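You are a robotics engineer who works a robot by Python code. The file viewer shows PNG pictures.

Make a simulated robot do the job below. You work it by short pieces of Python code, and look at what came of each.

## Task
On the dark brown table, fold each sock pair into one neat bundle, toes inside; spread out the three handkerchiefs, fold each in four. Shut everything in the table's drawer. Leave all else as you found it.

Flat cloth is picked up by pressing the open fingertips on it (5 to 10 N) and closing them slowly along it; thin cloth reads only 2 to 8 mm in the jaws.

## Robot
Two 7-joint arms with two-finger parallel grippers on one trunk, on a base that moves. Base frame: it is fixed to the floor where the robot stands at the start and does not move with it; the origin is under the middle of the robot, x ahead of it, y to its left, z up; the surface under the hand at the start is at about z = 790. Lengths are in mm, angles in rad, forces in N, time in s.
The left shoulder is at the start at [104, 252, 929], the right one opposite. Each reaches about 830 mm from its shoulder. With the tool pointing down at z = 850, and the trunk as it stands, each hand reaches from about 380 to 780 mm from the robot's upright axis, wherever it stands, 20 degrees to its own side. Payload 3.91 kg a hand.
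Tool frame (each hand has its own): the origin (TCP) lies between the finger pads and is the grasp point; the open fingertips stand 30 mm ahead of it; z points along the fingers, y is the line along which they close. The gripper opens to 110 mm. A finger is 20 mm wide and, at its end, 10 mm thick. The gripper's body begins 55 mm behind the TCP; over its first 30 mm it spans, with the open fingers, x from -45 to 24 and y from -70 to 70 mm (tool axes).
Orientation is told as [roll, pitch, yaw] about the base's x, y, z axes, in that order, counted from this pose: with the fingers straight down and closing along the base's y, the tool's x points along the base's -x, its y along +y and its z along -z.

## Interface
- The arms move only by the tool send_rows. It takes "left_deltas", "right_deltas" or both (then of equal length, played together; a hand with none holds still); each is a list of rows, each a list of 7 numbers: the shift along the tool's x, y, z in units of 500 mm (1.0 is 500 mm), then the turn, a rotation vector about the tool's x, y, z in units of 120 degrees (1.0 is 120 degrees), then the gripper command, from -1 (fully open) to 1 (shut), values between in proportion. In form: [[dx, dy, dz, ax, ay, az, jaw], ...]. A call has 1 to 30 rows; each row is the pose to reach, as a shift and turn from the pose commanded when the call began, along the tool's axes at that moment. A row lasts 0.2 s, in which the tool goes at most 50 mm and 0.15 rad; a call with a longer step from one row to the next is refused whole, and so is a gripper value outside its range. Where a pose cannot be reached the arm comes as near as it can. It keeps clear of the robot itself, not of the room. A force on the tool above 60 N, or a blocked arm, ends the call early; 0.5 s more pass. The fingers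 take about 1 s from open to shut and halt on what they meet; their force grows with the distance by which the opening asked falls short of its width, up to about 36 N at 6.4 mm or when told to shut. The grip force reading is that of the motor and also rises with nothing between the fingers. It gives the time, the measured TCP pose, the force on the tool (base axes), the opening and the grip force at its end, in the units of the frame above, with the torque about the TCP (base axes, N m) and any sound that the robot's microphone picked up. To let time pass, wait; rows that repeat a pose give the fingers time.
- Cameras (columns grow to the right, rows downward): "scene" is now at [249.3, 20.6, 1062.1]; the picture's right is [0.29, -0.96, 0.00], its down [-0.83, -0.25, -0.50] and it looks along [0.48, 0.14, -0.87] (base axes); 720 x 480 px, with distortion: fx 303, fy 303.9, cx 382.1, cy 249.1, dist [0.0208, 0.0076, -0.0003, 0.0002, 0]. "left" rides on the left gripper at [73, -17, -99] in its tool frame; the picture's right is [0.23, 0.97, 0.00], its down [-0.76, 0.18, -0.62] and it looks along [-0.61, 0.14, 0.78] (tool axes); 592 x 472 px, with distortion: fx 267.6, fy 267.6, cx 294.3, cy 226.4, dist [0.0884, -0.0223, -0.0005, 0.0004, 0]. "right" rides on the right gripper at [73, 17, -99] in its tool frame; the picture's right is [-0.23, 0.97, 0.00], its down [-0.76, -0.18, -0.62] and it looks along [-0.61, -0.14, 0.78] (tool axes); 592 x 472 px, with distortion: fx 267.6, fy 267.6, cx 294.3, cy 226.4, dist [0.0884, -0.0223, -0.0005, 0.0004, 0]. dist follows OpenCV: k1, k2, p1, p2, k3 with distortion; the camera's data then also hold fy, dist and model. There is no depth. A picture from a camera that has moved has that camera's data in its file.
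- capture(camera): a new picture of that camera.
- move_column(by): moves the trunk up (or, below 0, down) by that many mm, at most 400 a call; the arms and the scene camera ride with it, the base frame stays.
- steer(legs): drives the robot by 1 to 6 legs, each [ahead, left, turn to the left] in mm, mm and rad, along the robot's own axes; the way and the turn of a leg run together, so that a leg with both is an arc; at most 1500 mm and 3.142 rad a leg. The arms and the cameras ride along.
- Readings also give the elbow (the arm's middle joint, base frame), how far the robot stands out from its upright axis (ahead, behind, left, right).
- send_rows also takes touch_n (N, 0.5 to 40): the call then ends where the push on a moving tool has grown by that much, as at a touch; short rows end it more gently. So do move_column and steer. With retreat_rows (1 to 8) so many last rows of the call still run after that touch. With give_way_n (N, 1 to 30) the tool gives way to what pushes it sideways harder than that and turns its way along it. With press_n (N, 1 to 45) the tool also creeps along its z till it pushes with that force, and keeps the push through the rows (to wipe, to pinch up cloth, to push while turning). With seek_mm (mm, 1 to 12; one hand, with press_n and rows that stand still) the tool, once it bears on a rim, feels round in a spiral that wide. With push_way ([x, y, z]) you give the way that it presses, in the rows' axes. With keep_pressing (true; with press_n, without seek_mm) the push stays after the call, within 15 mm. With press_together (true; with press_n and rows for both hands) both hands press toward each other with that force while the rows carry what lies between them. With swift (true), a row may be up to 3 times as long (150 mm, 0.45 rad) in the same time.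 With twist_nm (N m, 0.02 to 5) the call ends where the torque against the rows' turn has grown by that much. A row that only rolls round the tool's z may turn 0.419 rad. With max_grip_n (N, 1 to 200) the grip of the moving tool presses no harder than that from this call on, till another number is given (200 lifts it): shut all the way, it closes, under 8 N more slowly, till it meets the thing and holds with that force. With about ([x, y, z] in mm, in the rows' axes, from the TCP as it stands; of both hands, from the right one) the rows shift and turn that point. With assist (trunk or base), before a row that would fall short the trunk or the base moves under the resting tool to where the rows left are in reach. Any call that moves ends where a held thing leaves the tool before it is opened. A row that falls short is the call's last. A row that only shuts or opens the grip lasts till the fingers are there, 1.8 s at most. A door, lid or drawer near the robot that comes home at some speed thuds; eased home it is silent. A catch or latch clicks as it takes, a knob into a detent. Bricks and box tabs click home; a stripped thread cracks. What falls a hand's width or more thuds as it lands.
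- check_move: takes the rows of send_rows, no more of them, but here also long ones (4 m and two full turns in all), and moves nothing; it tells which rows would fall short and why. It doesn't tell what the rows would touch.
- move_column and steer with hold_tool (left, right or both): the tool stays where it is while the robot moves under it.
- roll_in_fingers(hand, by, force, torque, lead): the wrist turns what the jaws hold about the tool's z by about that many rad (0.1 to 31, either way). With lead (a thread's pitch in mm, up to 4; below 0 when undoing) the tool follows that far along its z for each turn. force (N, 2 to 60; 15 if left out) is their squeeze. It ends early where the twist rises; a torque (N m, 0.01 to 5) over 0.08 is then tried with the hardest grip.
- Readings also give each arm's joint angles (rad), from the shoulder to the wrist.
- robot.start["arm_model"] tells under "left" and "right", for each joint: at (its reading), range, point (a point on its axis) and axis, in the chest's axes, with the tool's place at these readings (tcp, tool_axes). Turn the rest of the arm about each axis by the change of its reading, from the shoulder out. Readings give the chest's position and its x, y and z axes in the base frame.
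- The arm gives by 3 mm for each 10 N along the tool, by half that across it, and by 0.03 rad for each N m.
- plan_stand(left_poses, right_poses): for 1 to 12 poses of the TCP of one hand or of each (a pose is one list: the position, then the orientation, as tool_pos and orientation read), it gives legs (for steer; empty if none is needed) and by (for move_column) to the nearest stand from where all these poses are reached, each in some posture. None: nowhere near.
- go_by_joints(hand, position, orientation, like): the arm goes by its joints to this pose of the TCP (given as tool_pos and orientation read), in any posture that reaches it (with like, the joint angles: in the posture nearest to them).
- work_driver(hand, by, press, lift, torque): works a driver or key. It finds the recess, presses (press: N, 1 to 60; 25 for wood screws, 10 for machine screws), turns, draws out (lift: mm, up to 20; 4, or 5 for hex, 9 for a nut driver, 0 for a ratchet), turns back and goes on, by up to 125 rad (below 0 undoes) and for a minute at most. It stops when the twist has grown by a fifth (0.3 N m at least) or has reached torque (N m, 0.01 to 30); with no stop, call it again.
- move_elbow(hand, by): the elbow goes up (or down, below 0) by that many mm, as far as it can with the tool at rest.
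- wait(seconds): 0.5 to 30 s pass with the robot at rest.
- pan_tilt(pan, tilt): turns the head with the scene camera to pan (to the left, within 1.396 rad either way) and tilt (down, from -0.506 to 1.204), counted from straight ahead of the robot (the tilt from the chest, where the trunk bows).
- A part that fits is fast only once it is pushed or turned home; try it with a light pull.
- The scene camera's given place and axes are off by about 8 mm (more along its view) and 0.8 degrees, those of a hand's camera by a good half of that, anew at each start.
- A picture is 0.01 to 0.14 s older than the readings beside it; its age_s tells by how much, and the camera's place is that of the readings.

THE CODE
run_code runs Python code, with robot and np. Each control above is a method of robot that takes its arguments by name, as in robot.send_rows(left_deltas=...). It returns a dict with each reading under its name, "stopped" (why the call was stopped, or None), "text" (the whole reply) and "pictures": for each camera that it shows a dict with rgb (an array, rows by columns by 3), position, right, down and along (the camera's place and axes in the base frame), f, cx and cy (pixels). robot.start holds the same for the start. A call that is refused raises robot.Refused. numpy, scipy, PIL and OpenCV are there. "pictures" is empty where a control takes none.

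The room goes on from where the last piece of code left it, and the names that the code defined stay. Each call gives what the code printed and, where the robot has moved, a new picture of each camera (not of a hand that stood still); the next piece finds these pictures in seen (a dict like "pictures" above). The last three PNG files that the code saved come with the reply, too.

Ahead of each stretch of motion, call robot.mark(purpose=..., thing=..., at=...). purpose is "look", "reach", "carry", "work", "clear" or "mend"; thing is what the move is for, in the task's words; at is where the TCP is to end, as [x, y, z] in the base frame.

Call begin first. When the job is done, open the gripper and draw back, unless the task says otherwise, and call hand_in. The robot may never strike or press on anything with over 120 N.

Request:
begin()

```text
The code runs in /workdir/runs/start0.
time: 0.0
left_tool_pos: [474.9, 365.8, 841.6]
left_orientation: [0.006, 0.002, 0.003]
left_force: [0.0, 0.0, 0.0]
left_ft_torque: [0.0, 0.0, 0.0]
left_gripper_width: 110.0
left_finger_force: 0.1
left_joint angles: [0.19, 2.126, 0.548, 1.983, 2.005, -1.368, 0.654]
left_elbow: [216.8, 527.0, 1082.0]
right_tool_pos: [505.3, -155.7, 924.4]
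right_orientation: [0.002, -0.009, 0.0]
right_force: [0.0, 0.0, 0.0]
right_ft_torque: [0.0, 0.0, 0.0]
right_gripper_width: 110.0
right_finger_force: 0.0
right_joint angles: [2.704, 0.63, -1.58, 1.777, -1.175, 1.735, -1.962]
right_elbow: [363.8, -423.7, 1050.9]
trunk travel left (down, up): [-189.0, 325.0]
robot x, y, heading: [-0.4, 4.3, -0.004]
stands out: [550.0, 320.0, 610.0, 490.0]
chest position: [88.9, -0.1, 941.7]
chest axes: [[0.7704, 0.0, -0.6376], [0.0, 1.0, 0.0], [0.6376, 0.0, 0.7704]]
head pan, tilt: [0.291, 1.047]
at 0 s; pictures: scene, right, left
```

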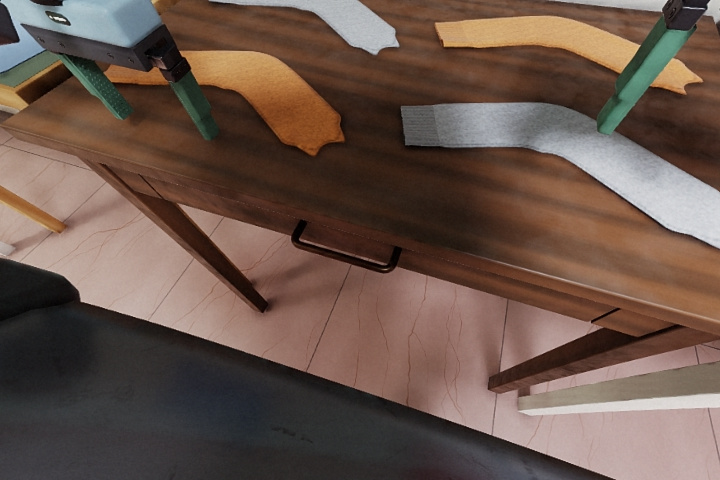

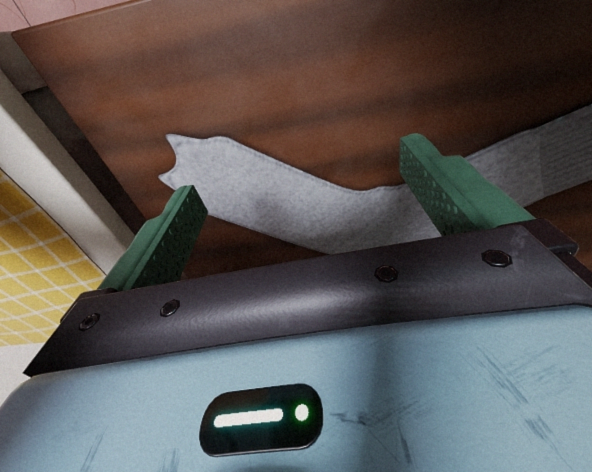

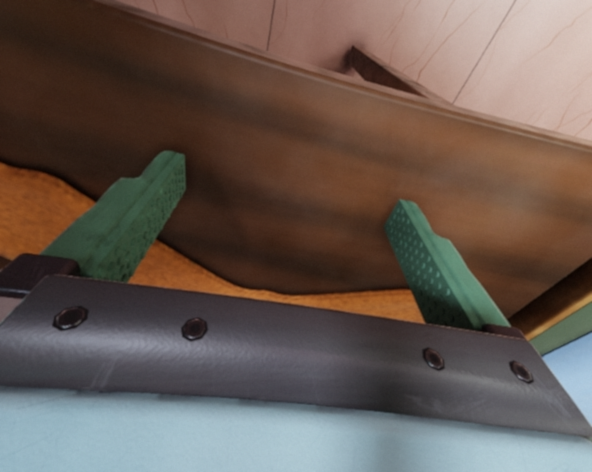

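```python
import numpy as np, cv2, json
from PIL import Image
print(robot.start.keys())
print({k:(v if k!='rgb' else v.shape) for k,v in robot.start['pictures']['scene'].items()})
print(robot.start['arm_model'])
robot.mark(purpose="look", thing="dark brown table", at=[505,-156,924])
r=robot.pan_tilt(pan=0.0, tilt=0.6)
print(r['text'])
```

```text
dict_keys(['stopped', 'text', 'time', 'left_tool_pos', 'left_orientation', 'left_force', 'left_ft_torque', 'left_gripper_width', 'left_finger_force', 'left_joint angles', 'left_elbow', 'right_tool_pos', 'right_orientation', 'right_force', 'right_ft_torque', 'right_gripper_width', 'right_finger_force', 'right_joint angles', 'right_elbow', 'trunk travel left (down, up)', 'robot x, y, heading', 'stands out', 'chest position', 'chest axes', 'head pan, tilt', 'pictures', 'arm_model'])
{'position': array([ 249.3,   20.6, 1062.1]), 'right': array([ 0.2877, -0.9577,  0.    ]), 'down': array([-0.8294, -0.2492, -0.4999]), 'along': array([ 0.4788,  0.1438, -0.8661]), 'f': 303.0, 'cx': 382.1, 'cy': 249.1, 'fy': 303.9, 'dist': array([ 0.0208,  0.0076, -0.0003,  0.0002,  0.    ]), 'model': 'radial', 'age_s': 0.104, 'rgb': (480, 720, 3)}
{'left': {'at': [0.19042, 2.12599, 0.54803, 1.98322, 2.00503, -1.36869, 0.6538], 'range': [[-1.15192, 2.96706], [-0.40143, 2.56563], [-2.56563, 2.56563], [0.03491, 2.51327], [-2.86234, 2.86234], [-2.00713, 2.00713], [-3.00197, 3.00197]], 'point': [[20.0, 182.0, 0.0], [20.0, 252.0, 0.0], [10.0, 336.8, 51.7], [9.4, 526.6, 190.2], [87.6, 488.4, 244.9], [240.3, 364.7, 315.6], [275.3, 365.0, 273.2]], 'axis': [[0.0, -1.0, 0.0], [0.9819, 0.0, 0.1893], [0.0998, -0.8498, -0.5176], [0.6489, 0.4499, -0.6136], [-0.731, 0.5923, -0.3388], [-0.4643, -0.7957, -0.389], [-0.6365, -0.0056, 0.7712]], 'slides': [False, False, False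, False, False, False, False], 'tcp': [361.3, 365.7, 169.1], 'tool_axes': [[-0.7712, -0.0031, -0.6366], [-0.006, 1.0, 0.0023], [0.6365, 0.0056, -0.7712]]}, 'right': {'at': [2.70352, 0.62919, -1.57952, 1.77675, -1.17443, 1.73468, -1.96192], 'range': [[-1.15192, 2.96706], [-0.40143, 2.56563], [-2.56563, 2.56563], [0.03491, 2.51327], [-2.86234, 2.86234], [-2.00713, 2.00713], [-3.00197, 3.00197]], 'point': [[20.0, -182.0, 0.0], [20.0, -252.0, 0.0], [54.2, -310.8, 73.1], [141.9, -423.6, 259.5], [171.4, -346.3, 320.5], [209.4, -155.9, 397.4], [244.9, -155.8, 355.4]], 'axis': [[0.0, -1.0, 0.0], [0.9056, 0.0, -0.4242], [0.343, -0.5886, 0.7321], [-0.9033, 0.0071, 0.4289], [0.182, 0.9117, 0.3683], [-0.707, 0.3816, -0.5954], [0.6445, 0.0012, -0.7646]], 'slides': [False, False, False, False, False, False, False], 'tcp': [331.9, -155.6, 252.1], 'tool_axes': [[-0.7646, 0.0005, -0.6445], [-0.0004, 1.0, 0.0013], [0.6445, 0.0012, -0.7646]]}}
time: 1.3
left_tool_pos: [474.9, 365.8, 841.6]
left_orientation: [0.006, 0.002, 0.003]
left_force: [0.0, 0.0, -0.1]
left_ft_torque: [0.01, 0.01, -0.01]
left_gripper_width: 110.0
left_finger_force: 0.0
left_joint angles: [0.19, 2.126, 0.548, 1.983, 2.005, -1.368, 0.654]
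left_elbow: [216.8, 527.0, 1082.0]
right_tool_pos: [505.3, -155.7, 924.4]
right_orientation: [0.002, -0.009, 0.0]
right_force: [0.2, -0.1, -0.1]
right_ft_torque: [0.02, 0.03, 0.0]
right_gripper_width: 110.0
right_finger_force: 0.0
right_joint angles: [2.704, 0.63, -1.58, 1.777, -1.175, 1.735, -1.962]
right_elbow: [363.8, -423.7, 1050.9]
trunk travel left (down, up): [-189.0, 325.0]
robot x, y, heading: [-0.4, 4.3, -0.004]
stands out: [550.0, 320.0, 610.0, 490.0]
chest position: [88.9, -0.1, 941.7]
chest axes: [[0.7704, 0.0, -0.6376], [0.0, 1.0, 0.0], [0.6376, 0.0, 0.7704]]
head pan, tilt: [-0.002, 0.6]
at 1 s; pictures: scene
```

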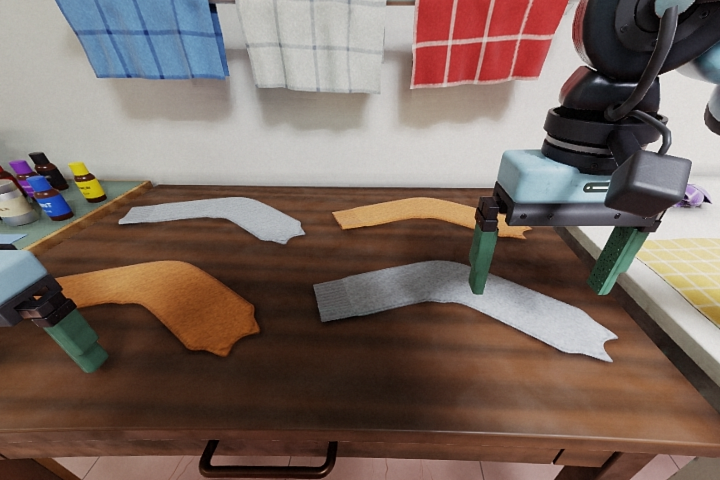

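```python
S0=robot.start['pictures']['scene']
S1=seen['scene']
def save(p,name,scale=2,box=None):
    im=Image.fromarray(p['rgb'] if isinstance(p,dict) else p)
    if box: im=im.crop(box)
    im=im.resize((int(im.width*scale),int(im.height*scale)),Image.LANCZOS); im.save(name)
save(S1,'s1.png')
r=robot.pan_tilt(pan=0.0, tilt=0.15)
print({k:v for k,v in S1.items() if k!='rgb'})
```

```text
{'position': array([ 2.7750e+02, -1.0000e-01,  1.1006e+03]), 'right': array([-9.e-04, -1.e+00,  0.e+00]), 'down': array([-5.644e-01,  5.000e-04, -8.255e-01]), 'along': array([ 8.255e-01, -8.000e-04, -5.644e-01]), 'f': 303.0, 'cx': 382.1, 'cy': 249.1, 'fy': 303.9, 'dist': array([ 0.0208,  0.0076, -0.0003,  0.0002,  0.    ]), 'model': 'radial', 'age_s': 0.099}
at 3 s; pictures: scene, s1.png
```

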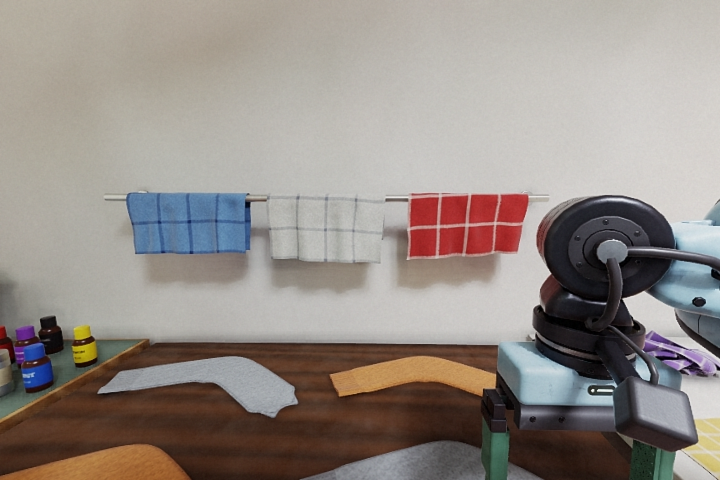

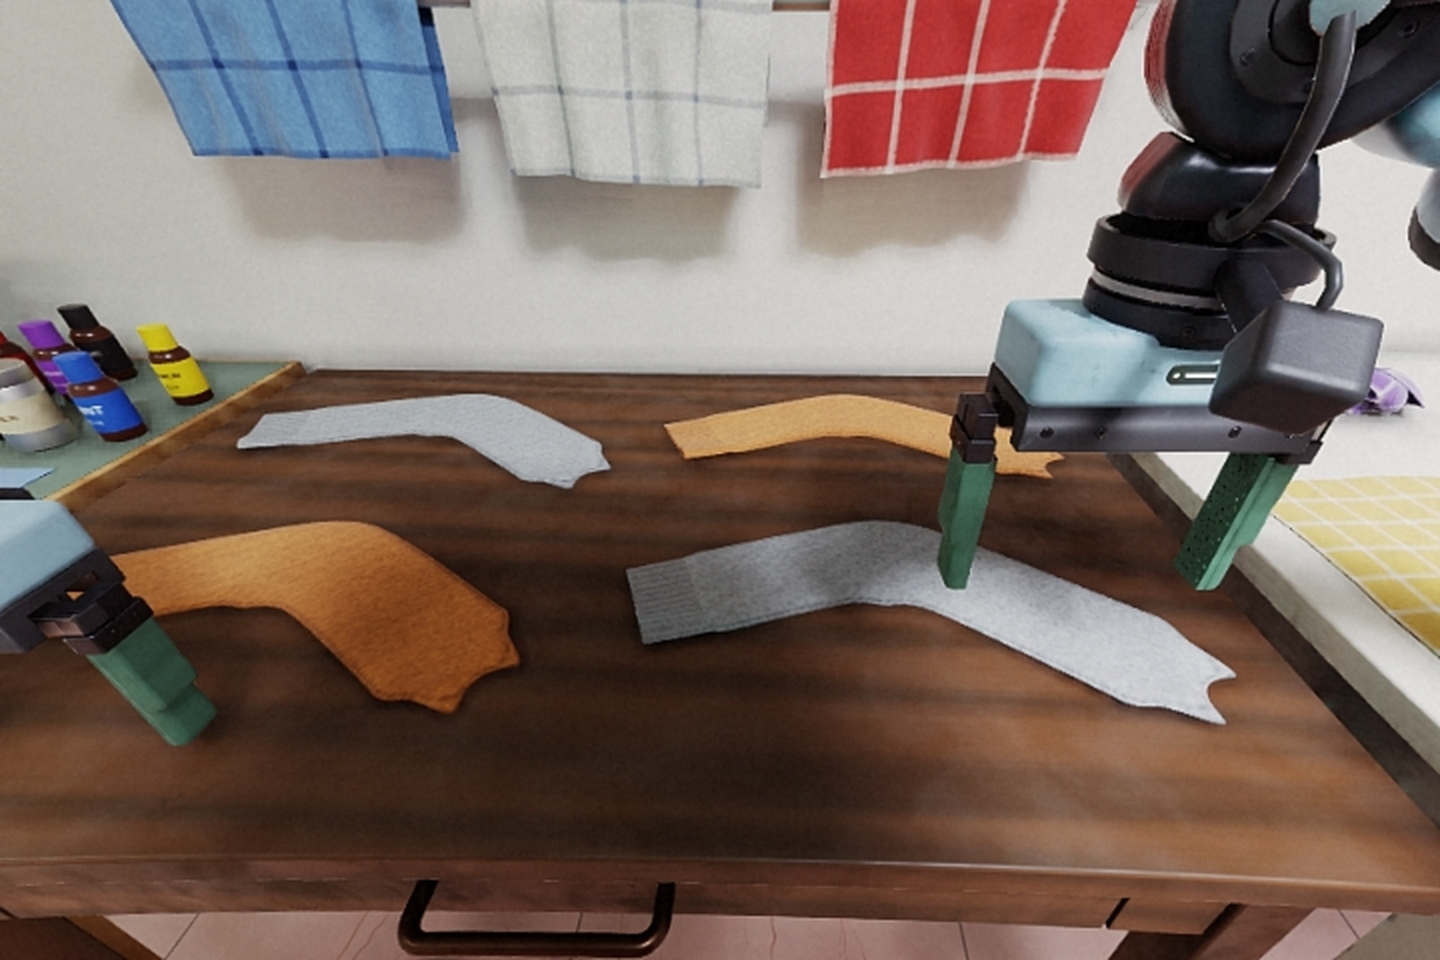

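```python
S2=seen['scene']
def K_(p): return np.array([[p['f'],0,p['cx']],[0,p.get('fy',p['f']),p['cy']],[0,0,1.]])
def R_(p): return np.array([p['right'],p['down'],p['along']],float)
def ray(p,uv):
    uv=np.array(uv,float).reshape(-1,1,2)
    n=cv2.undistortPoints(uv,K_(p),np.array(p['dist'],float)).reshape(-1,2)
    d=np.c_[n,np.ones(len(n))]@R_(p)
    return d/np.linalg.norm(d,axis=1,keepdims=True)
def onz(p,uv,z=790):
    d=ray(p,uv); o=np.array(p['position'],float)
    t=(z-o[2])/d[:,2]
    return (o+d*t[:,None]).squeeze()
def onx(p,uv,x):
    d=ray(p,uv); o=np.array(p['position'],float)
    t=(x-o[0])/d[:,0]
    return (o+d*t[:,None]).squeeze()
def proj(p,P):
    P=np.array(P,float).reshape(-1,3)
    c=(P-np.array(p['position'],float))@R_(p).T
    x=c[:,0]/c[:,2]; y=c[:,1]/c[:,2]
    k1,k2,p1,p2,k3=p['dist']; r2=x*x+y*y
    f=1+k1*r2+k2*r2**2+k3*r2**3
    xd=x*f+2*p1*x*y+p2*(r2+2*x*x); yd=y*f+p1*(r2+2*y*y)+2*p2*x*y
    uv=np.c_[xd*p['f']+p['cx'], yd*p.get('fy',p['f'])+p['cy']]
    uv[(c[:,2]<=1)|(r2>3.5)]=-1e4
    return uv.squeeze()
def tri(obs):
    A=np.zeros((3,3)); b=np.zeros(3)
    for p,uv in obs:
        d=ray(p,uv)[0]; M=np.eye(3)-np.outer(d,d); A+=M; b+=M@np.array(p['position'],float)
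    X=np.linalg.solve(A,b)
    return X,[np.round(proj(p,X)-uv,1) for p,uv in obs]
def top(p,name=None,xr=(300,1000),yr=(-500,700),z=790,s=1.2,grid=50,pts=None):
    # picture up = +x, picture left = +y
    H=int((xr[1]-xr[0])*s); W=int((yr[1]-yr[0])*s)
    X=xr[1]-(np.arange(H)+.5)/s; Y=yr[1]-(np.arange(W)+.5)/s
    XX,YY=np.meshgrid(X,Y,indexing='ij')
    uv=proj(p,np.c_[XX.ravel(),YY.ravel(),np.full(XX.size,z)]).astype(np.float32)
    im=cv2.remap(p['rgb'],uv[:,0].reshape(H,W),uv[:,1].reshape(H,W),cv2.INTER_CUBIC)
    raw=im.copy()
    if name:
        ov=im.copy()
        for x in range(int(np.ceil(xr[0]/grid))*grid,xr[1],grid):
            v=int((xr[1]-x)*s); cv2.line(ov,(0,v),(W,v),(255,255,255),1)
        for y in range(int(np.ceil(yr[0]/grid))*grid,yr[1],grid):
            u=int((yr[1]-y)*s); cv2.line(ov,(u,0),(u,H),(255,255,255),1)
        im=cv2.addWeighted(ov,.25,im,.75,0)
        for x in range(int(np.ceil(xr[0]/grid))*grid,xr[1],grid):
            v=int((xr[1]-x)*s); cv2.putText(im,str(x),(2,v-2),0,.42,(0,255,255),1,cv2.LINE_AA)
        for y in range(int(np.ceil(yr[0]/grid))*grid,yr[1],grid):
            u=int((yr[1]-y)*s); cv2.putText(im,str(y),(u-12,12),0,.42,(0,255,255),1,cv2.LINE_AA)
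        if pts is not None:
            for q in pts:
                cv2.circle(im,(int((yr[1]-q[1])*s),int((xr[1]-q[0])*s)),3,(0,255,0),-1)
        Image.fromarray(im).save(name)
    return raw
top(S1,'t1.png');
top(S0,'t0.png');
r=robot.pan_tilt(pan=-0.8, tilt=0.6)
```

```text
at 4 s; pictures: scene, t1.png, t0.png
```

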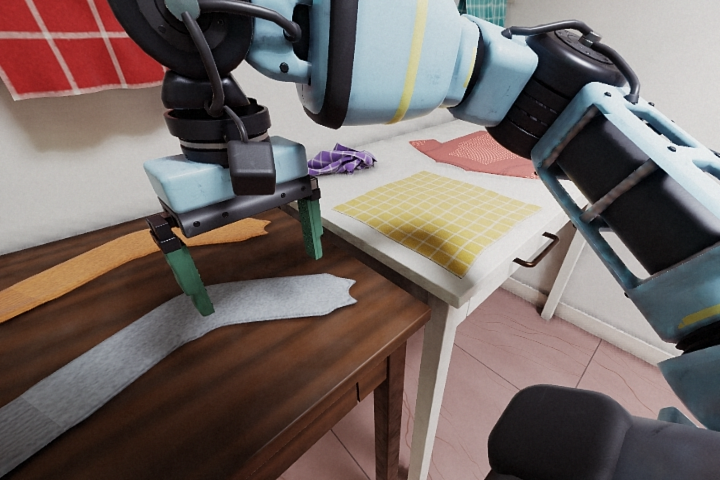

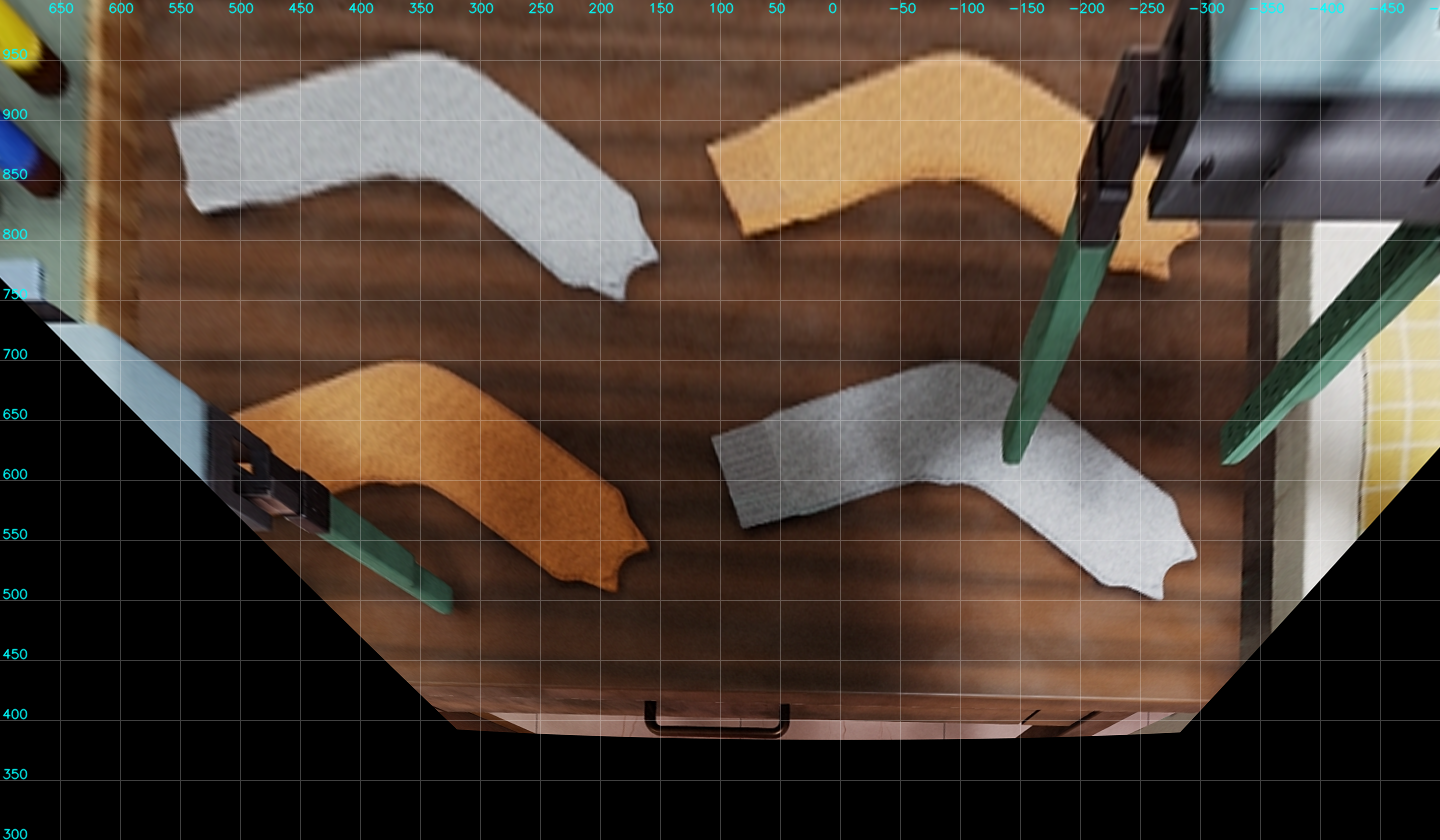

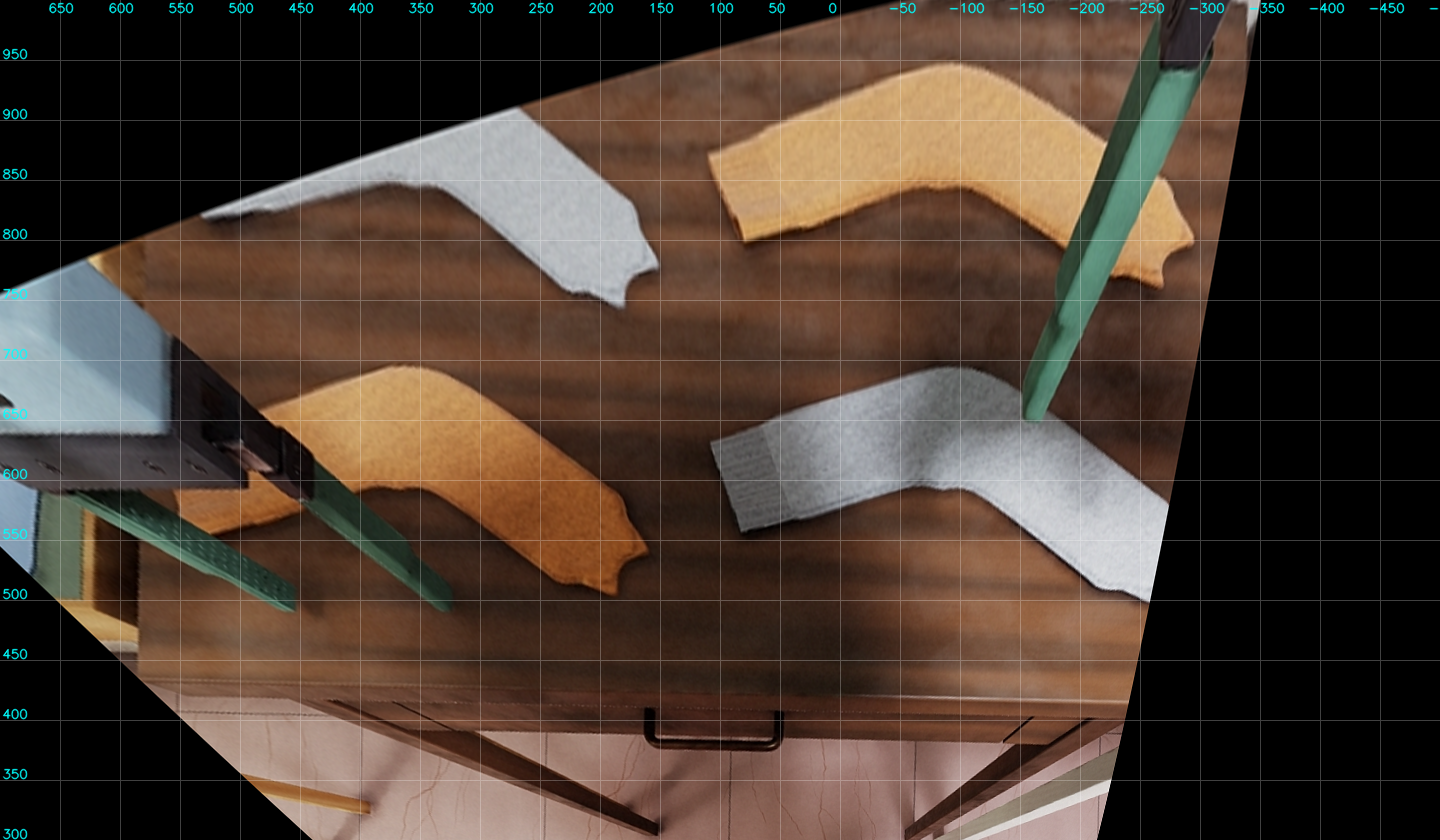

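```python
S3=seen['scene']
np.set_printoptions(precision=1,suppress=True,linewidth=160)
for p in (S0,S1,S2,S3): print(p['position'],p['along'])
print('back edge',onz(S1,[[160,185],[350,186],[490,188]]), onz(S2,[[152,343],[350,344],[490,345]]))
print('front edge',onz(S1,[[5,429],[350,430],[715,443]]), onz(S0,[[2,125],[718,320]]), onz(S3,[[430,310]]))
for z in (300,400,500,600,700): print('base',z,onz(S0,[[80,302],[350,393],[610,479]],z).ravel(), onz(S3,[[520,388],[490,440]],z).ravel())
print('legs', onz(S0,[[263,312],[492,392]],0))
for x in (1000,1050,1100,1150):
    print(x, onx(S2,[[105,197],[549,197],[127,194],[249,194],[135,254],[247,252],[268,196],[385,196],[272,259],[380,262],[409,195],[528,195],[407,259],[518,251]],x)[:,1:].ravel())
print(tri([(S1,(96,77)),(S2,(135,254))]))
print(tri([(S1,(411,88)),(S2,(407,259))]))
print(tri([(S1,(411,88)),(S3,(15,100))]))
print(tri([(S2,(407,259)),(S3,(15,100))]))
save(S2,'s2.png',3,(90,160,570,300))
save(S0,'s0.png',2)
```

```text
[ 249.3   20.6 1062.1] [ 0.5  0.1 -0.9]
[ 277.5   -0.1 1100.6] [ 0.8 -0.  -0.6]
[ 283.5   -0.2 1146.3] [ 1.  -0.  -0.2]
[ 248.2  -69.5 1100.5] [ 0.6 -0.6 -0.6]
back edge [[1023.5  570.8  790. ]
 [1022.1   82.8  790. ]
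 [1007.6 -276.8  790. ]] [[1029.3  589.6  790. ]
 [1016.    81.3  790. ]
 [1011.6 -275.   790. ]]
front edge [[ 431.7  356.   790. ]
 [ 422.8   30.8  790. ]
 [ 417.3 -305.4  790. ]] [[ 434.4  580.6  790. ]
 [ 416.  -239.9  790. ]] [ 411.6 -333.3  790. ]
base 300 [ 296.3  847.2  300.   289.1  108.7  300.   298.6 -435.3  300. ] [ 312.1 -685.6  300.   307.3 -504.5  300. ]
base 400 [ 290.1  738.8  400.   283.9   97.1  400.   292.1 -375.5  400. ] [ 304.1 -608.7  400.   300.  -450.2  400. ]
base 500 [ 283.9  630.3  500.   278.7   85.6  500.   285.6 -315.7  500. ] [ 296.1 -531.7  500.   292.6 -395.9  500. ]
base 600 [ 277.8  521.8  600.   273.5   74.   600.   279.2 -255.9  600. ] [ 288.1 -454.7  600.   285.2 -341.5  600. ]
base 700 [ 271.6  413.4  700.   268.2   62.5  700.   272.7 -196.   700. ] [ 280.2 -377.8  700.   277.8 -287.2  700. ]
legs [[ 463.2  532.8    0. ]
 [ 438.  -285.7    0. ]]
1000 [ 630.9 1157.2 -387.1 1159.   582.  1164.4  307.3 1166.2  581.7 1025.8  321.2 1030.6  263.9 1161.8   -7.7 1162.2  262.9 1013.6    4.1 1006.2  -63.5 1164.5
 -338.8 1163.8  -60.8 1013.5 -324.9 1032.9]
1050 [ 675.  1158.  -414.2 1159.9  622.6 1165.7  328.8 1167.6  622.3 1017.4  343.6 1022.5  282.3 1162.9   -8.2 1163.3  281.3 1004.4    4.4  996.4  -67.9 1165.7
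 -362.4 1165.   -65.  1004.3 -347.5 1024.9]
1100 [ 719.  1158.8 -441.2 1160.8  663.2 1166.9  350.2 1169.   662.9 1009.   366.  1014.4  300.7 1164.    -8.7 1164.4  299.6  995.1    4.7  986.7  -72.3 1167.
 -386.  1166.2  -69.2  995.  -370.2 1017. ]
1150 [ 763.  1159.5 -468.2 1161.7  703.9 1168.2  371.7 1170.4  703.5 1000.6  388.5 1006.3  319.2 1165.    -9.2 1165.5  318.   985.8    5.   976.9  -76.8 1168.3
 -409.6 1167.4  -73.4  985.7 -392.9 1009.1]
(array([ 951.9,  542.4, 1033.9]), [array([-0.1, -0. ]), array([ 0.1, -0. ])])
(array([ 949.6,  -57. , 1022.8]), [array([-0.2, -0. ]), array([0.2, 0. ])])
(array([ 955.8,  -57.9, 1021.2]), [array([-0. ,  0.5]), array([-0.5, -0.7])])
(array([ 967.9,  -57.9, 1019.2]), [array([-0.1,  0.1]), array([ 0. , -0.2])])
at 4 s; pictures: s2.png, s0.png
```

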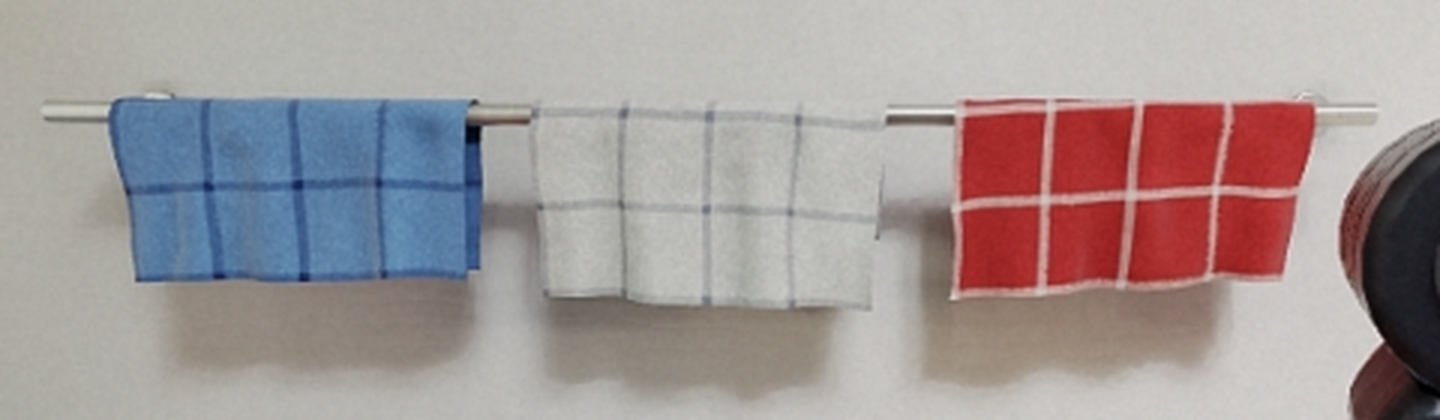

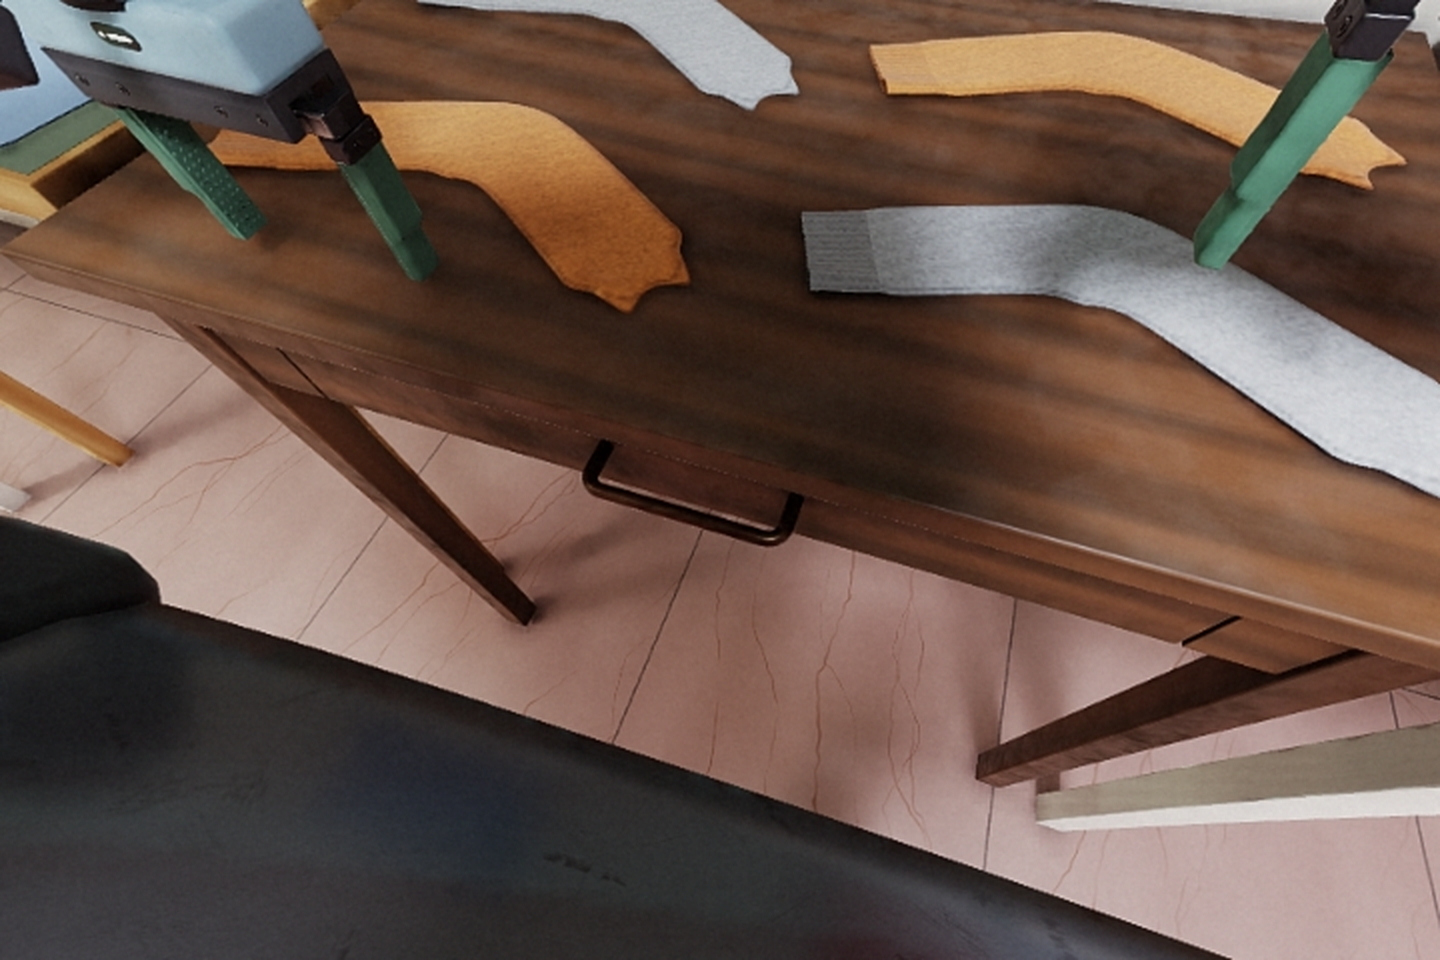

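```python
from scipy.spatial.transform import Rotation as Rot, Slerp
from scipy.interpolate import PchipInterpolator, CubicSpline
from scipy.optimize import least_squares
np.set_printoptions(precision=2,suppress=True,linewidth=160)
R0=np.diag([-1.,1,-1])
def Rm(o): return Rot.from_euler('xyz',o).as_matrix()@R0
def rpy(R): return Rot.from_matrix(R@R0).as_euler('xyz')
ST=dict(r); JAW={'left':110.,'right':110.}
def upd(r):
    global ST
    ST={**ST,**r}; return r
def pose(h): return np.array(ST[h+'_tool_pos'],float), Rm(ST[h+'_orientation'])
def jawcmd(w): return float(np.clip(1-2*w/110.,-1,1))
def show(r=None):
    r=r or ST
    print('t',r['time'],'stopped:',r['stopped'],'base',r['robot x, y, heading'],'chest',r['chest position'])
    for h in ('left','right'):
        print(' ',h,r[h+'_tool_pos'],r[h+'_orientation'],'F',r[h+'_force'],'w',r[h+'_gripper_width'],'g',r[h+'_finger_force'],'elb',r[h+'_elbow'],'q',r[h+'_joint angles'])
    known=('time','left_','right_','trunk travel','robot x','stands out','chest ','head pan')
    for l in r['text'].split('\n'):
        if not l.startswith(known): print('  >',l)
def asR(o):
    o=np.array(o,float); return o if o.shape==(3,3) else Rm(o)
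def plan(wps,speed=40.,aspeed=0.12,ease=True,n=None):
    """wps: {hand:[(pos,ori or None,jaw or None),...]} same count per hand -> dense absolute poses"""
    hs=list(wps); m=len(wps[hs[0]]); P={};Rs={};J={}
    for h in hs:
        p,R=pose(h); P[h]=[p]; Rs[h]=[R]; J[h]=[JAW[h]]
        for w in wps[h]:
            P[h].append(np.array(w[0],float) if w[0] is not None else P[h][-1])
            Rs[h].append(asR(w[1]) if len(w)>1 and w[1] is not None else Rs[h][-1])
            J[h].append(w[2] if len(w)>2 and w[2] is not None else J[h][-1])
    seg=[max([max(np.linalg.norm(P[h][i+1]-P[h][i])/speed, Rot.from_matrix(Rs[h][i].T@Rs[h][i+1]).magnitude()/aspeed) for h in hs]+[0.5]) for i in range(m)]
    T=np.r_[0,np.cumsum(seg)]
    N=n or int(np.ceil(T[-1]*(1.15 if ease else 1)))
    while True:
        u=np.arange(1,N+1)/N
        if ease and N>=4:
            a=min(0.3,2.0/N); v=1/(1-a)
            u=np.where(u<a,v*u*u/(2*a),np.where(u>1-a,1-v*(1-u)**2/(2*a),v*(u-a/2)))
        t=np.clip(u*T[-1],0,T[-1]); out={}; ok=True
        for h in hs:
            pp=PchipInterpolator(T,np.array(P[h]))(t); rr=Slerp(T,Rot.from_matrix(np.array(Rs[h])))(t).as_matrix(); jj=np.interp(t,T,J[h])
            out[h]=list(zip(pp,rr,jj))
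            pa=np.vstack([P[h][0],pp]); ra=Rot.from_matrix(np.concatenate([[Rs[h][0]],rr]))
            if np.linalg.norm(np.diff(pa,axis=0),axis=1).max()>48.5 or (ra[:-1].inv()*ra[1:]).magnitude().max()>0.145: ok=False
        if ok: return out
        N+=1
def torows(h,seq,ref=None):
    p0,Rr=ref or pose(h)
    return [list(map(float,np.r_[Rr.T@(p-p0)/500., Rot.from_matrix(Rr.T@R).as_rotvec()/np.radians(120), jawcmd(j)])) for p,R,j in seq]
def run(seqs,**kw):
    N=len(next(iter(seqs.values()))); k=int(np.ceil(N/30)); b=np.linspace(0,N,k+1).round().astype(int)
    for i in range(k):
        a={h+'_deltas':torows(h,s[b[i]:b[i+1]]) for h,s in seqs.items()}
        r=upd(robot.send_rows(**a,**kw))
        for h,s in seqs.items(): JAW[h]=float(s[b[i+1]-1][2])
        if r['stopped']: break
    return r
def go(left=None,right=None,speed=40.,aspeed=0.12,ease=True,n=None,**kw):
    w={h:v for h,v in (('left',left),('right',right)) if v}
    return run(plan(w,speed,aspeed,ease,n),**kw)
def chk(left=None,right=None,speed=40.,aspeed=0.12):
    w={h:v for h,v in (('left',left),('right',right)) if v}
    s=plan(w,speed,aspeed); N=len(next(iter(s.values())))
    idx=np.unique(np.linspace(0,N-1,min(N,30)).round().astype(int))
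    r=robot.check_move(**{h+'_deltas':torows(h,[v[i] for i in idx]) for h,v in s.items()})
    print(N,'rows:',r['text']); return r
AM=robot.start['arm_model']
def fk(h,q,allp=False):
    m=AM[h]; R=np.eye(3); t=np.zeros(3); pts=[]
    for i in range(7):
        a=np.array(m['axis'][i]); a/=np.linalg.norm(a); c=np.array(m['point'][i])
        pts.append(R@c+t)
        Ri=Rot.from_rotvec(a*(q[i]-m['at'][i])).as_matrix()
        t=R@(c-Ri@c)+t; R=R@Ri
    p=R@np.array(m['tcp'])+t; Rt=R@np.array(m['tool_axes']).T
    return (p,Rt,np.array(pts)) if allp else (p,Rt)
def chest(base=None):
    c=np.array(ST['chest position'],float); A=np.array(ST['chest axes'],float).T
    if base is not None:
        b=ST['robot x, y, heading']; Rz=Rot.from_euler('z',(base[2] if len(base)>2 else 0)-b[2]).as_matrix()
        c=Rz@(c-[b[0],b[1],0])+[base[0],base[1],0]; A=Rz@A
    return c,A
def ik(h,p,o,base=None,q0=None):
    c,A=chest(base); pt=A.T@(np.array(p,float)-c); Rt=A.T@asR(o)
    q0=np.array(q0 if q0 is not None else ST[h+'_joint angles'],float); rg=np.array(AM[h]['range'])
    def f(q):
        pp,RR=fk(h,q); return np.r_[pp-pt,300*Rot.from_matrix(RR.T@Rt).as_rotvec(),1.0*(q-q0)]
    s=least_squares(f,np.clip(q0,rg[:,0]+.031,rg[:,1]-.031),bounds=(rg[:,0]+.03,rg[:,1]-.03))
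    return s.x,np.linalg.norm(s.fun[:6]),(A@fk(h,s.x,True)[2].T).T+c
for h in ('left','right'):
    c,A=chest(); p,R,pts=fk(h,ST[h+'_joint angles'],True); print(A@p+c,rpy(A@R)); print((A@pts.T).T+c)
print(robot.plan_stand(left_poses=[[866,518,815,0,0,0]],right_poses=[[790,195,815,0,0,0]])['text'])
print(robot.plan_stand(left_poses=[[866,518,815,0,0,0],[605,70,815,0,0,0]],right_poses=[[790,195,815,0,0,0],[545,-255,815,0,0,0]])['text'])
print(robot.plan_stand(left_poses=[[850,70,815,0,0,0]],right_poses=[[800,-258,815,0,0,0]])['text'])
for b in ([120,250],[150,250],[150,125]):
    print(b,[round(ik(h,p,[0,0,0],b)[1],1) for h,p in (('left',[866,518,815]),('right',[790,195,815]),('left',[605,70,815]),('right',[545,-255,815]))])
```

```text
[475.19 365.57 841.48] [0.01 0.   0.  ]
[[ 104.31  181.9   928.95]
 [ 104.31  251.9   928.95]
 [ 129.59  336.7   975.14]
 [ 217.48  526.5  1082.19]
 [ 312.61  488.32 1074.44]
 [ 475.33  364.65 1031.49]
 [ 475.28  364.93  976.51]]
[ 505.44 -156.14  924.35] [ 0.   -0.01 -0.  ]
[[ 104.31 -182.1   928.95]
 [ 104.31 -252.1   928.95]
 [ 177.2  -310.97  963.47]
 [ 363.5  -423.93 1051.2 ]
 [ 425.17 -346.67 1079.38]
 [ 503.59 -156.32 1114.39]
 [ 504.2  -156.25 1059.4 ]]
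legs: [[300.0, 150.0, 0.0]]
by: 100.0
legs: [[300.0, 225.0, 0.0]]
by: 100.0
legs: [[300.0, 0.0, 0.0]]
by: 100.0
[120, 250] [np.float64(64.9), np.float64(0.0), np.float64(249.7), np.float64(0.0)]
[150, 250] [np.float64(41.7), np.float64(0.0), np.float64(246.2), np.float64(0.0)]
[150, 125] [np.float64(16.0), np.float64(0.0), np.float64(140.0), np.float64(0.0)]
at 4 s; pictures: scene
```

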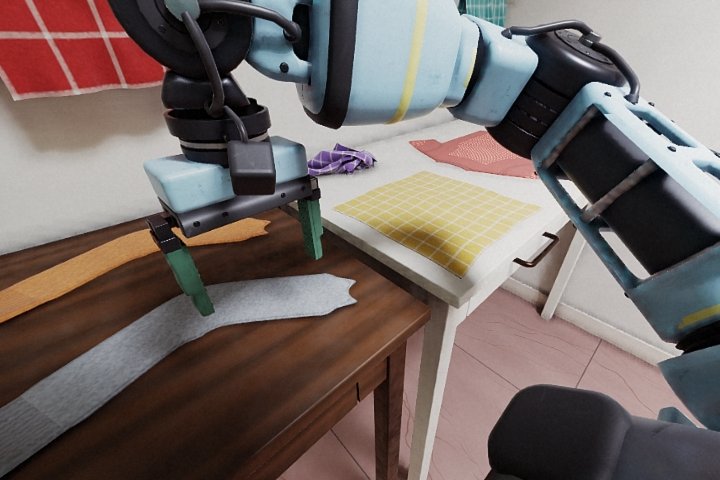

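```python
def fkfast(h,q):
    m=AM[h]; R=np.eye(3); t=np.zeros(3); pts=[]; axs=[]
    for i in range(7):
        a=AX[h][i]; c=PT[h][i]
        pts.append(R@c+t); axs.append(R@a)
        th=q[i]-m['at'][i]; Kx=KX[h][i]
        Ri=np.eye(3)+np.sin(th)*Kx+(1-np.cos(th))*(Kx@Kx)
        t=R@(c-Ri@c)+t; R=R@Ri
    return R@np.array(m['tcp'])+t, R@np.array(m['tool_axes']).T, np.array(pts), np.array(axs)
AX={h:[np.array(a)/np.linalg.norm(a) for a in AM[h]['axis']] for h in AM}
PT={h:np.array(AM[h]['point']) for h in AM}
KX={h:[np.array([[0,-a[2],a[1]],[a[2],0,-a[0]],[-a[1],a[0],0]]) for a in AX[h]] for h in AM}
def ik(h,p,o,base=None,q0=None,ch=None,it=80):
    c,A=ch or chest(base); pt=A.T@(np.array(p,float)-c); Rt=A.T@asR(o)
    q=np.array(q0 if q0 is not None else ST[h+'_joint angles'],float); rg=np.array(AM[h]['range']); lo=rg[:,0]+.04; hi=rg[:,1]-.04
    for k in range(it):
        pp,RR,pts,axs=fkfast(h,q); e=np.r_[pt-pp,300*cv2.Rodrigues(Rt@RR.T)[0].ravel()]
        if np.linalg.norm(e)<0.3: break
        J=np.vstack([np.cross(axs,pp-pts).T,300*axs.T]); ee=e*min(1,50/np.linalg.norm(e))
        for _ in range(3):
            dq=J.T@np.linalg.solve(J@J.T+200*np.eye(6),ee)
            bad=((q<=lo)&(dq<0))|((q>=hi)&(dq>0))
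            if not bad.any(): break
            J[:,bad]=0
        q=np.clip(q+dq,lo,hi)
    return q,float(np.linalg.norm(e)),(A@pts.T).T+c
rng=np.random.default_rng(0)
def allik(h,p,o,base=None,n=30,ch=None):
    rg=np.array(AM[h]['range']); out=[]
    for i in range(n):
        q,e,pts=ik(h,p,o,base,rng.uniform(rg[:,0],rg[:,1]),ch)
        if e<1: out.append((min((q-rg[:,0]).min(),(rg[:,1]-q).min()),q,pts[3]))
    return sorted(out,key=lambda a:-a[0])
for m,q,e in allik('left',[505,156,924],[0,0,0],n=40): print(round(m,2),q,e.round())
def rmap(h,q0,o=[0,0,0],z=820,ch=None):
    s=1 if h=='left' else -1
    ys=np.arange(550,-201,-50)*s
    print('    ',''.join('%5d'%y for y in ys))
    for x in range(800,249,-50):
        print('%4d'%x,''.join('%5d'%ik(h,[x,y,z],o,[0,0],q0,ch)[1] for y in ys))
rmap('left',None); rmap('right',None)
```

```text
0.1 [ 2.5   0.61 -1.32  1.77  1.86 -1.9   1.24] [ 384.  418. 1006.]
0.05 [-0.45  2.51  1.58  1.77  1.96 -1.75  1.18] [ 365.  423. 1048.]
0.04 [ 2.44  0.59 -1.23  1.77  1.82 -1.96  1.26] [390. 414. 989.]
0.04 [-0.29  2.53  1.37  1.77 -1.08  1.62 -2.02] [ 348.  420. 1084.]
0.04 [ 2.43  0.59 -1.23  1.77 -1.33  1.97 -1.89] [390. 414. 989.]
0.04 [-0.29  2.53  1.36  1.77  2.07 -1.62  1.12] [ 347.  420. 1085.]
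0.04 [-0.29  2.53  1.37  1.77  2.06 -1.62  1.12] [ 348.  420. 1084.]
0.04 [ 2.43  0.59 -1.23  1.77  1.82 -1.97  1.26] [390. 414. 989.]
0.04 [ 2.43  0.59 -1.23  1.77  1.82 -1.97  1.26] [390. 414. 989.]
0.04 [-0.29  2.53  1.37  1.77 -1.08  1.62 -2.02] [ 348.  420. 1084.]
0.04 [-0.29  2.53  1.37  1.77  2.06 -1.62  1.12] [ 348.  420. 1084.]
0.04 [-0.29  2.53  1.36  1.77  2.07 -1.62  1.12] [ 348.  420. 1084.]
       550  500  450  400  350  300  250  200  150  100   50    0  -50 -100 -150 -200
 800   105   99  119  200  104  183  214  249  288  327  364  401  413  484  534  593
 750    65   56   47   62   69  125  156  191  222  271  264  362  390  450  482  549
 700    26   13    5    4    9   49   87  118  168  216  229  310  347  437  494  533
 650     0    0    0    0    0    0    2   65  130  185  214  298  325  412  471  429
 600     0    0    0    0    0    0    0    0  101  113  184  256  251  378  413  458
 550     0    0    0    0    0    0    0    0    4   72  117  163  303  319  423  450
 500     0    0    0    0    0    0    0    0    0   71  100  181  196  274  373  431
 450     0    0    0    0    0    0    0    0    0   22   89  157  188  237  396  456
 400     0    0    0    0    0    0    0    0    0    9   85  164  184  285  348  423
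 350     0    0    0    0    0    2    7    3    0   10   88  153  204  297  361  423
 300     0    0    0    5   27   42   47   43   29   35   92  151  231  299  322  415
 250     0    0    4   35   62   80   88   82   64   97  130  159  243  311  389  419
      -550 -500 -450 -400 -350 -300 -250 -200 -150 -100  -50    0   50  100  150  200
 800   172  115   93   81   61   52   48   84   99  164  128  122  163  142  141  165
 750   105   77   55   55   22   12    6   18   15   43  104   55  126  150  188  232
 700   158   52   31    2    0    0    0    0    0    0    0    9   90   84  130  109
 650   105   20    0    0    0    0    0    0    0    0    0    0    0   14   52   77
 600    26    0    0    0    0    0    0    0    0    0    0    0    0    0   16  107
 550    10    0    0    0    0    0    0    0    0    0    0    0    0    0    0   75
 500     0    0    0    0    0    0    0    0    0    0    0    0    0    0    0   24
 450     0    0    0    0    0    0    0    0    0    0    0    0    0    0    0    4
 400     0    0    0    0    0    0    0    0    0    0    0    0    0    0    0    0
 350     0    0    0    0    0    5    8    3    0    0    0    0    0    0    0    2
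 300     0    0    0   10   31   45   49   43   27    4    0    0    0    0    0   18
 250     9    0   10   41   67   84   89   81   61   34    2    0    0    0    0   26
at 4 s; pictures: none, as the robot has not moved
```

```python
robot.mark(purpose="reach", thing="far grey sock", at=[866,518,900])
r=upd(robot.move_column(by=100)); show(r); print(r['chest axes'], r['trunk travel left (down, up)'], r['stands out'])
r=upd(robot.pan_tilt(pan=0.0,tilt=0.75))
print(r['head pan, tilt'])
```

```text
t 5.9 stopped: None base [-0.3, 4.3, -0.004] chest [66.0, -0.1, 1039.9]
  left [475.5, 366.1, 941.2] [0.002, 0.002, 0.002] F [-0.1, -0.1, 0.3] w 110.0 g 0.0 elb [211.0, 509.0, 1199.1] q [0.073, 2.215, 0.506, 1.899, 2.066, -1.306, 0.588]
  right [505.6, -155.5, 1023.3] [0.003, -0.007, -0.002] F [0.0, -0.1, 0.0] w 110.0 g 0.1 elb [377.0, -402.1, 1077.1] q [2.29, 0.548, -1.171, 1.689, -1.403, 2.009, -1.943]
[[0.8272, 0.0, -0.5619], [0.0, 1.0, 0.0], [0.5619, 0.0, 0.8272]] [-289.0, 225.0] [550.0, 320.0, 590.0, 480.0]
[0.0, 0.749]
at 7 s; pictures: scene, right, left
```

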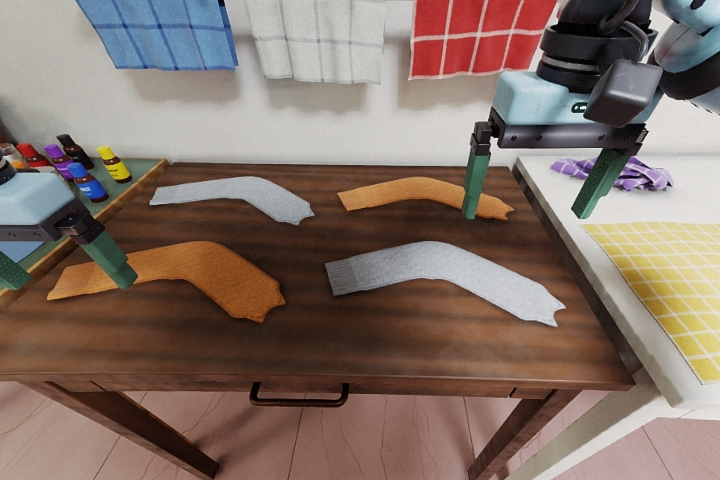

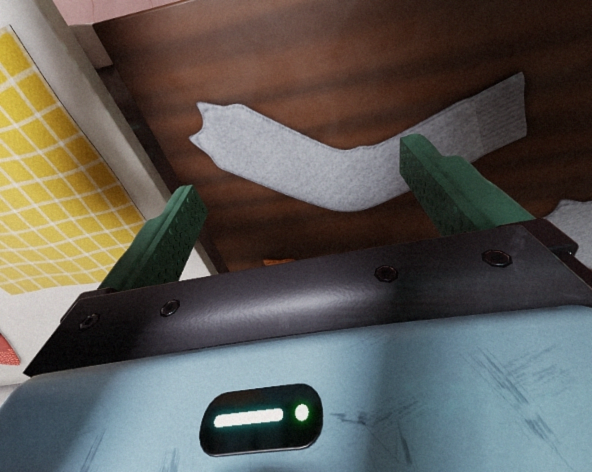

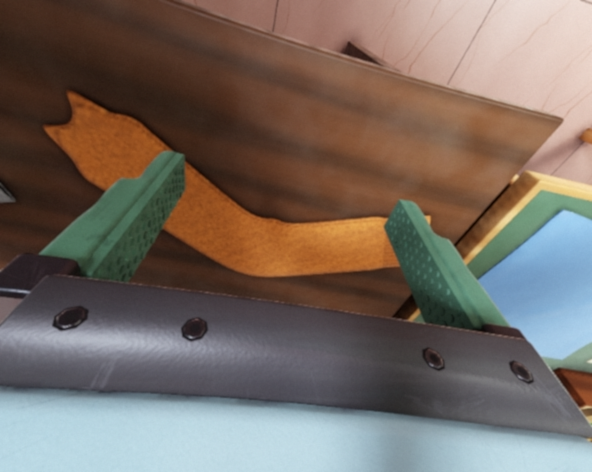

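```python
S4=seen['scene']; L4=seen['left']; R4=seen['right']
top(S4,'t4.png',xr=(380,1050),yr=(-400,650),s=1.3)
a=top(L4,'tl.png',xr=(380,760),yr=(100,650),s=2)
b=top(R4,'tr.png',xr=(380,760),yr=(-400,150),s=2)
print(S4['position'])
print(tri([(S1,(96,77)),(S2,(135,254)),(S4,(113,67))]))
print(tri([(S1,(411,88)),(S2,(407,259)),(S4,(409,80))]))
print(tri([(S1,(380,93)),(S2,(380,262)),(S4,(381,84))]))
```

```text
[ 238.6   -0.1 1193. ]
(array([ 937.13,  531.2 , 1035.44]), [array([-0.6, -0.1]), array([-0.2,  0.4]), array([ 0.5, -0.5])])
(array([ 894.65,  -52.43, 1030.42]), [array([-0.1, -0.8]), array([0.3, 1.3]), array([-0.1, -0.8])])
(array([ 901.81,    2.79, 1022.04]), [array([ 0.2, -1. ]), array([0.4, 1.6]), array([-0.6, -1. ])])
at 7 s; pictures: t4.png, tl.png, tr.png
```

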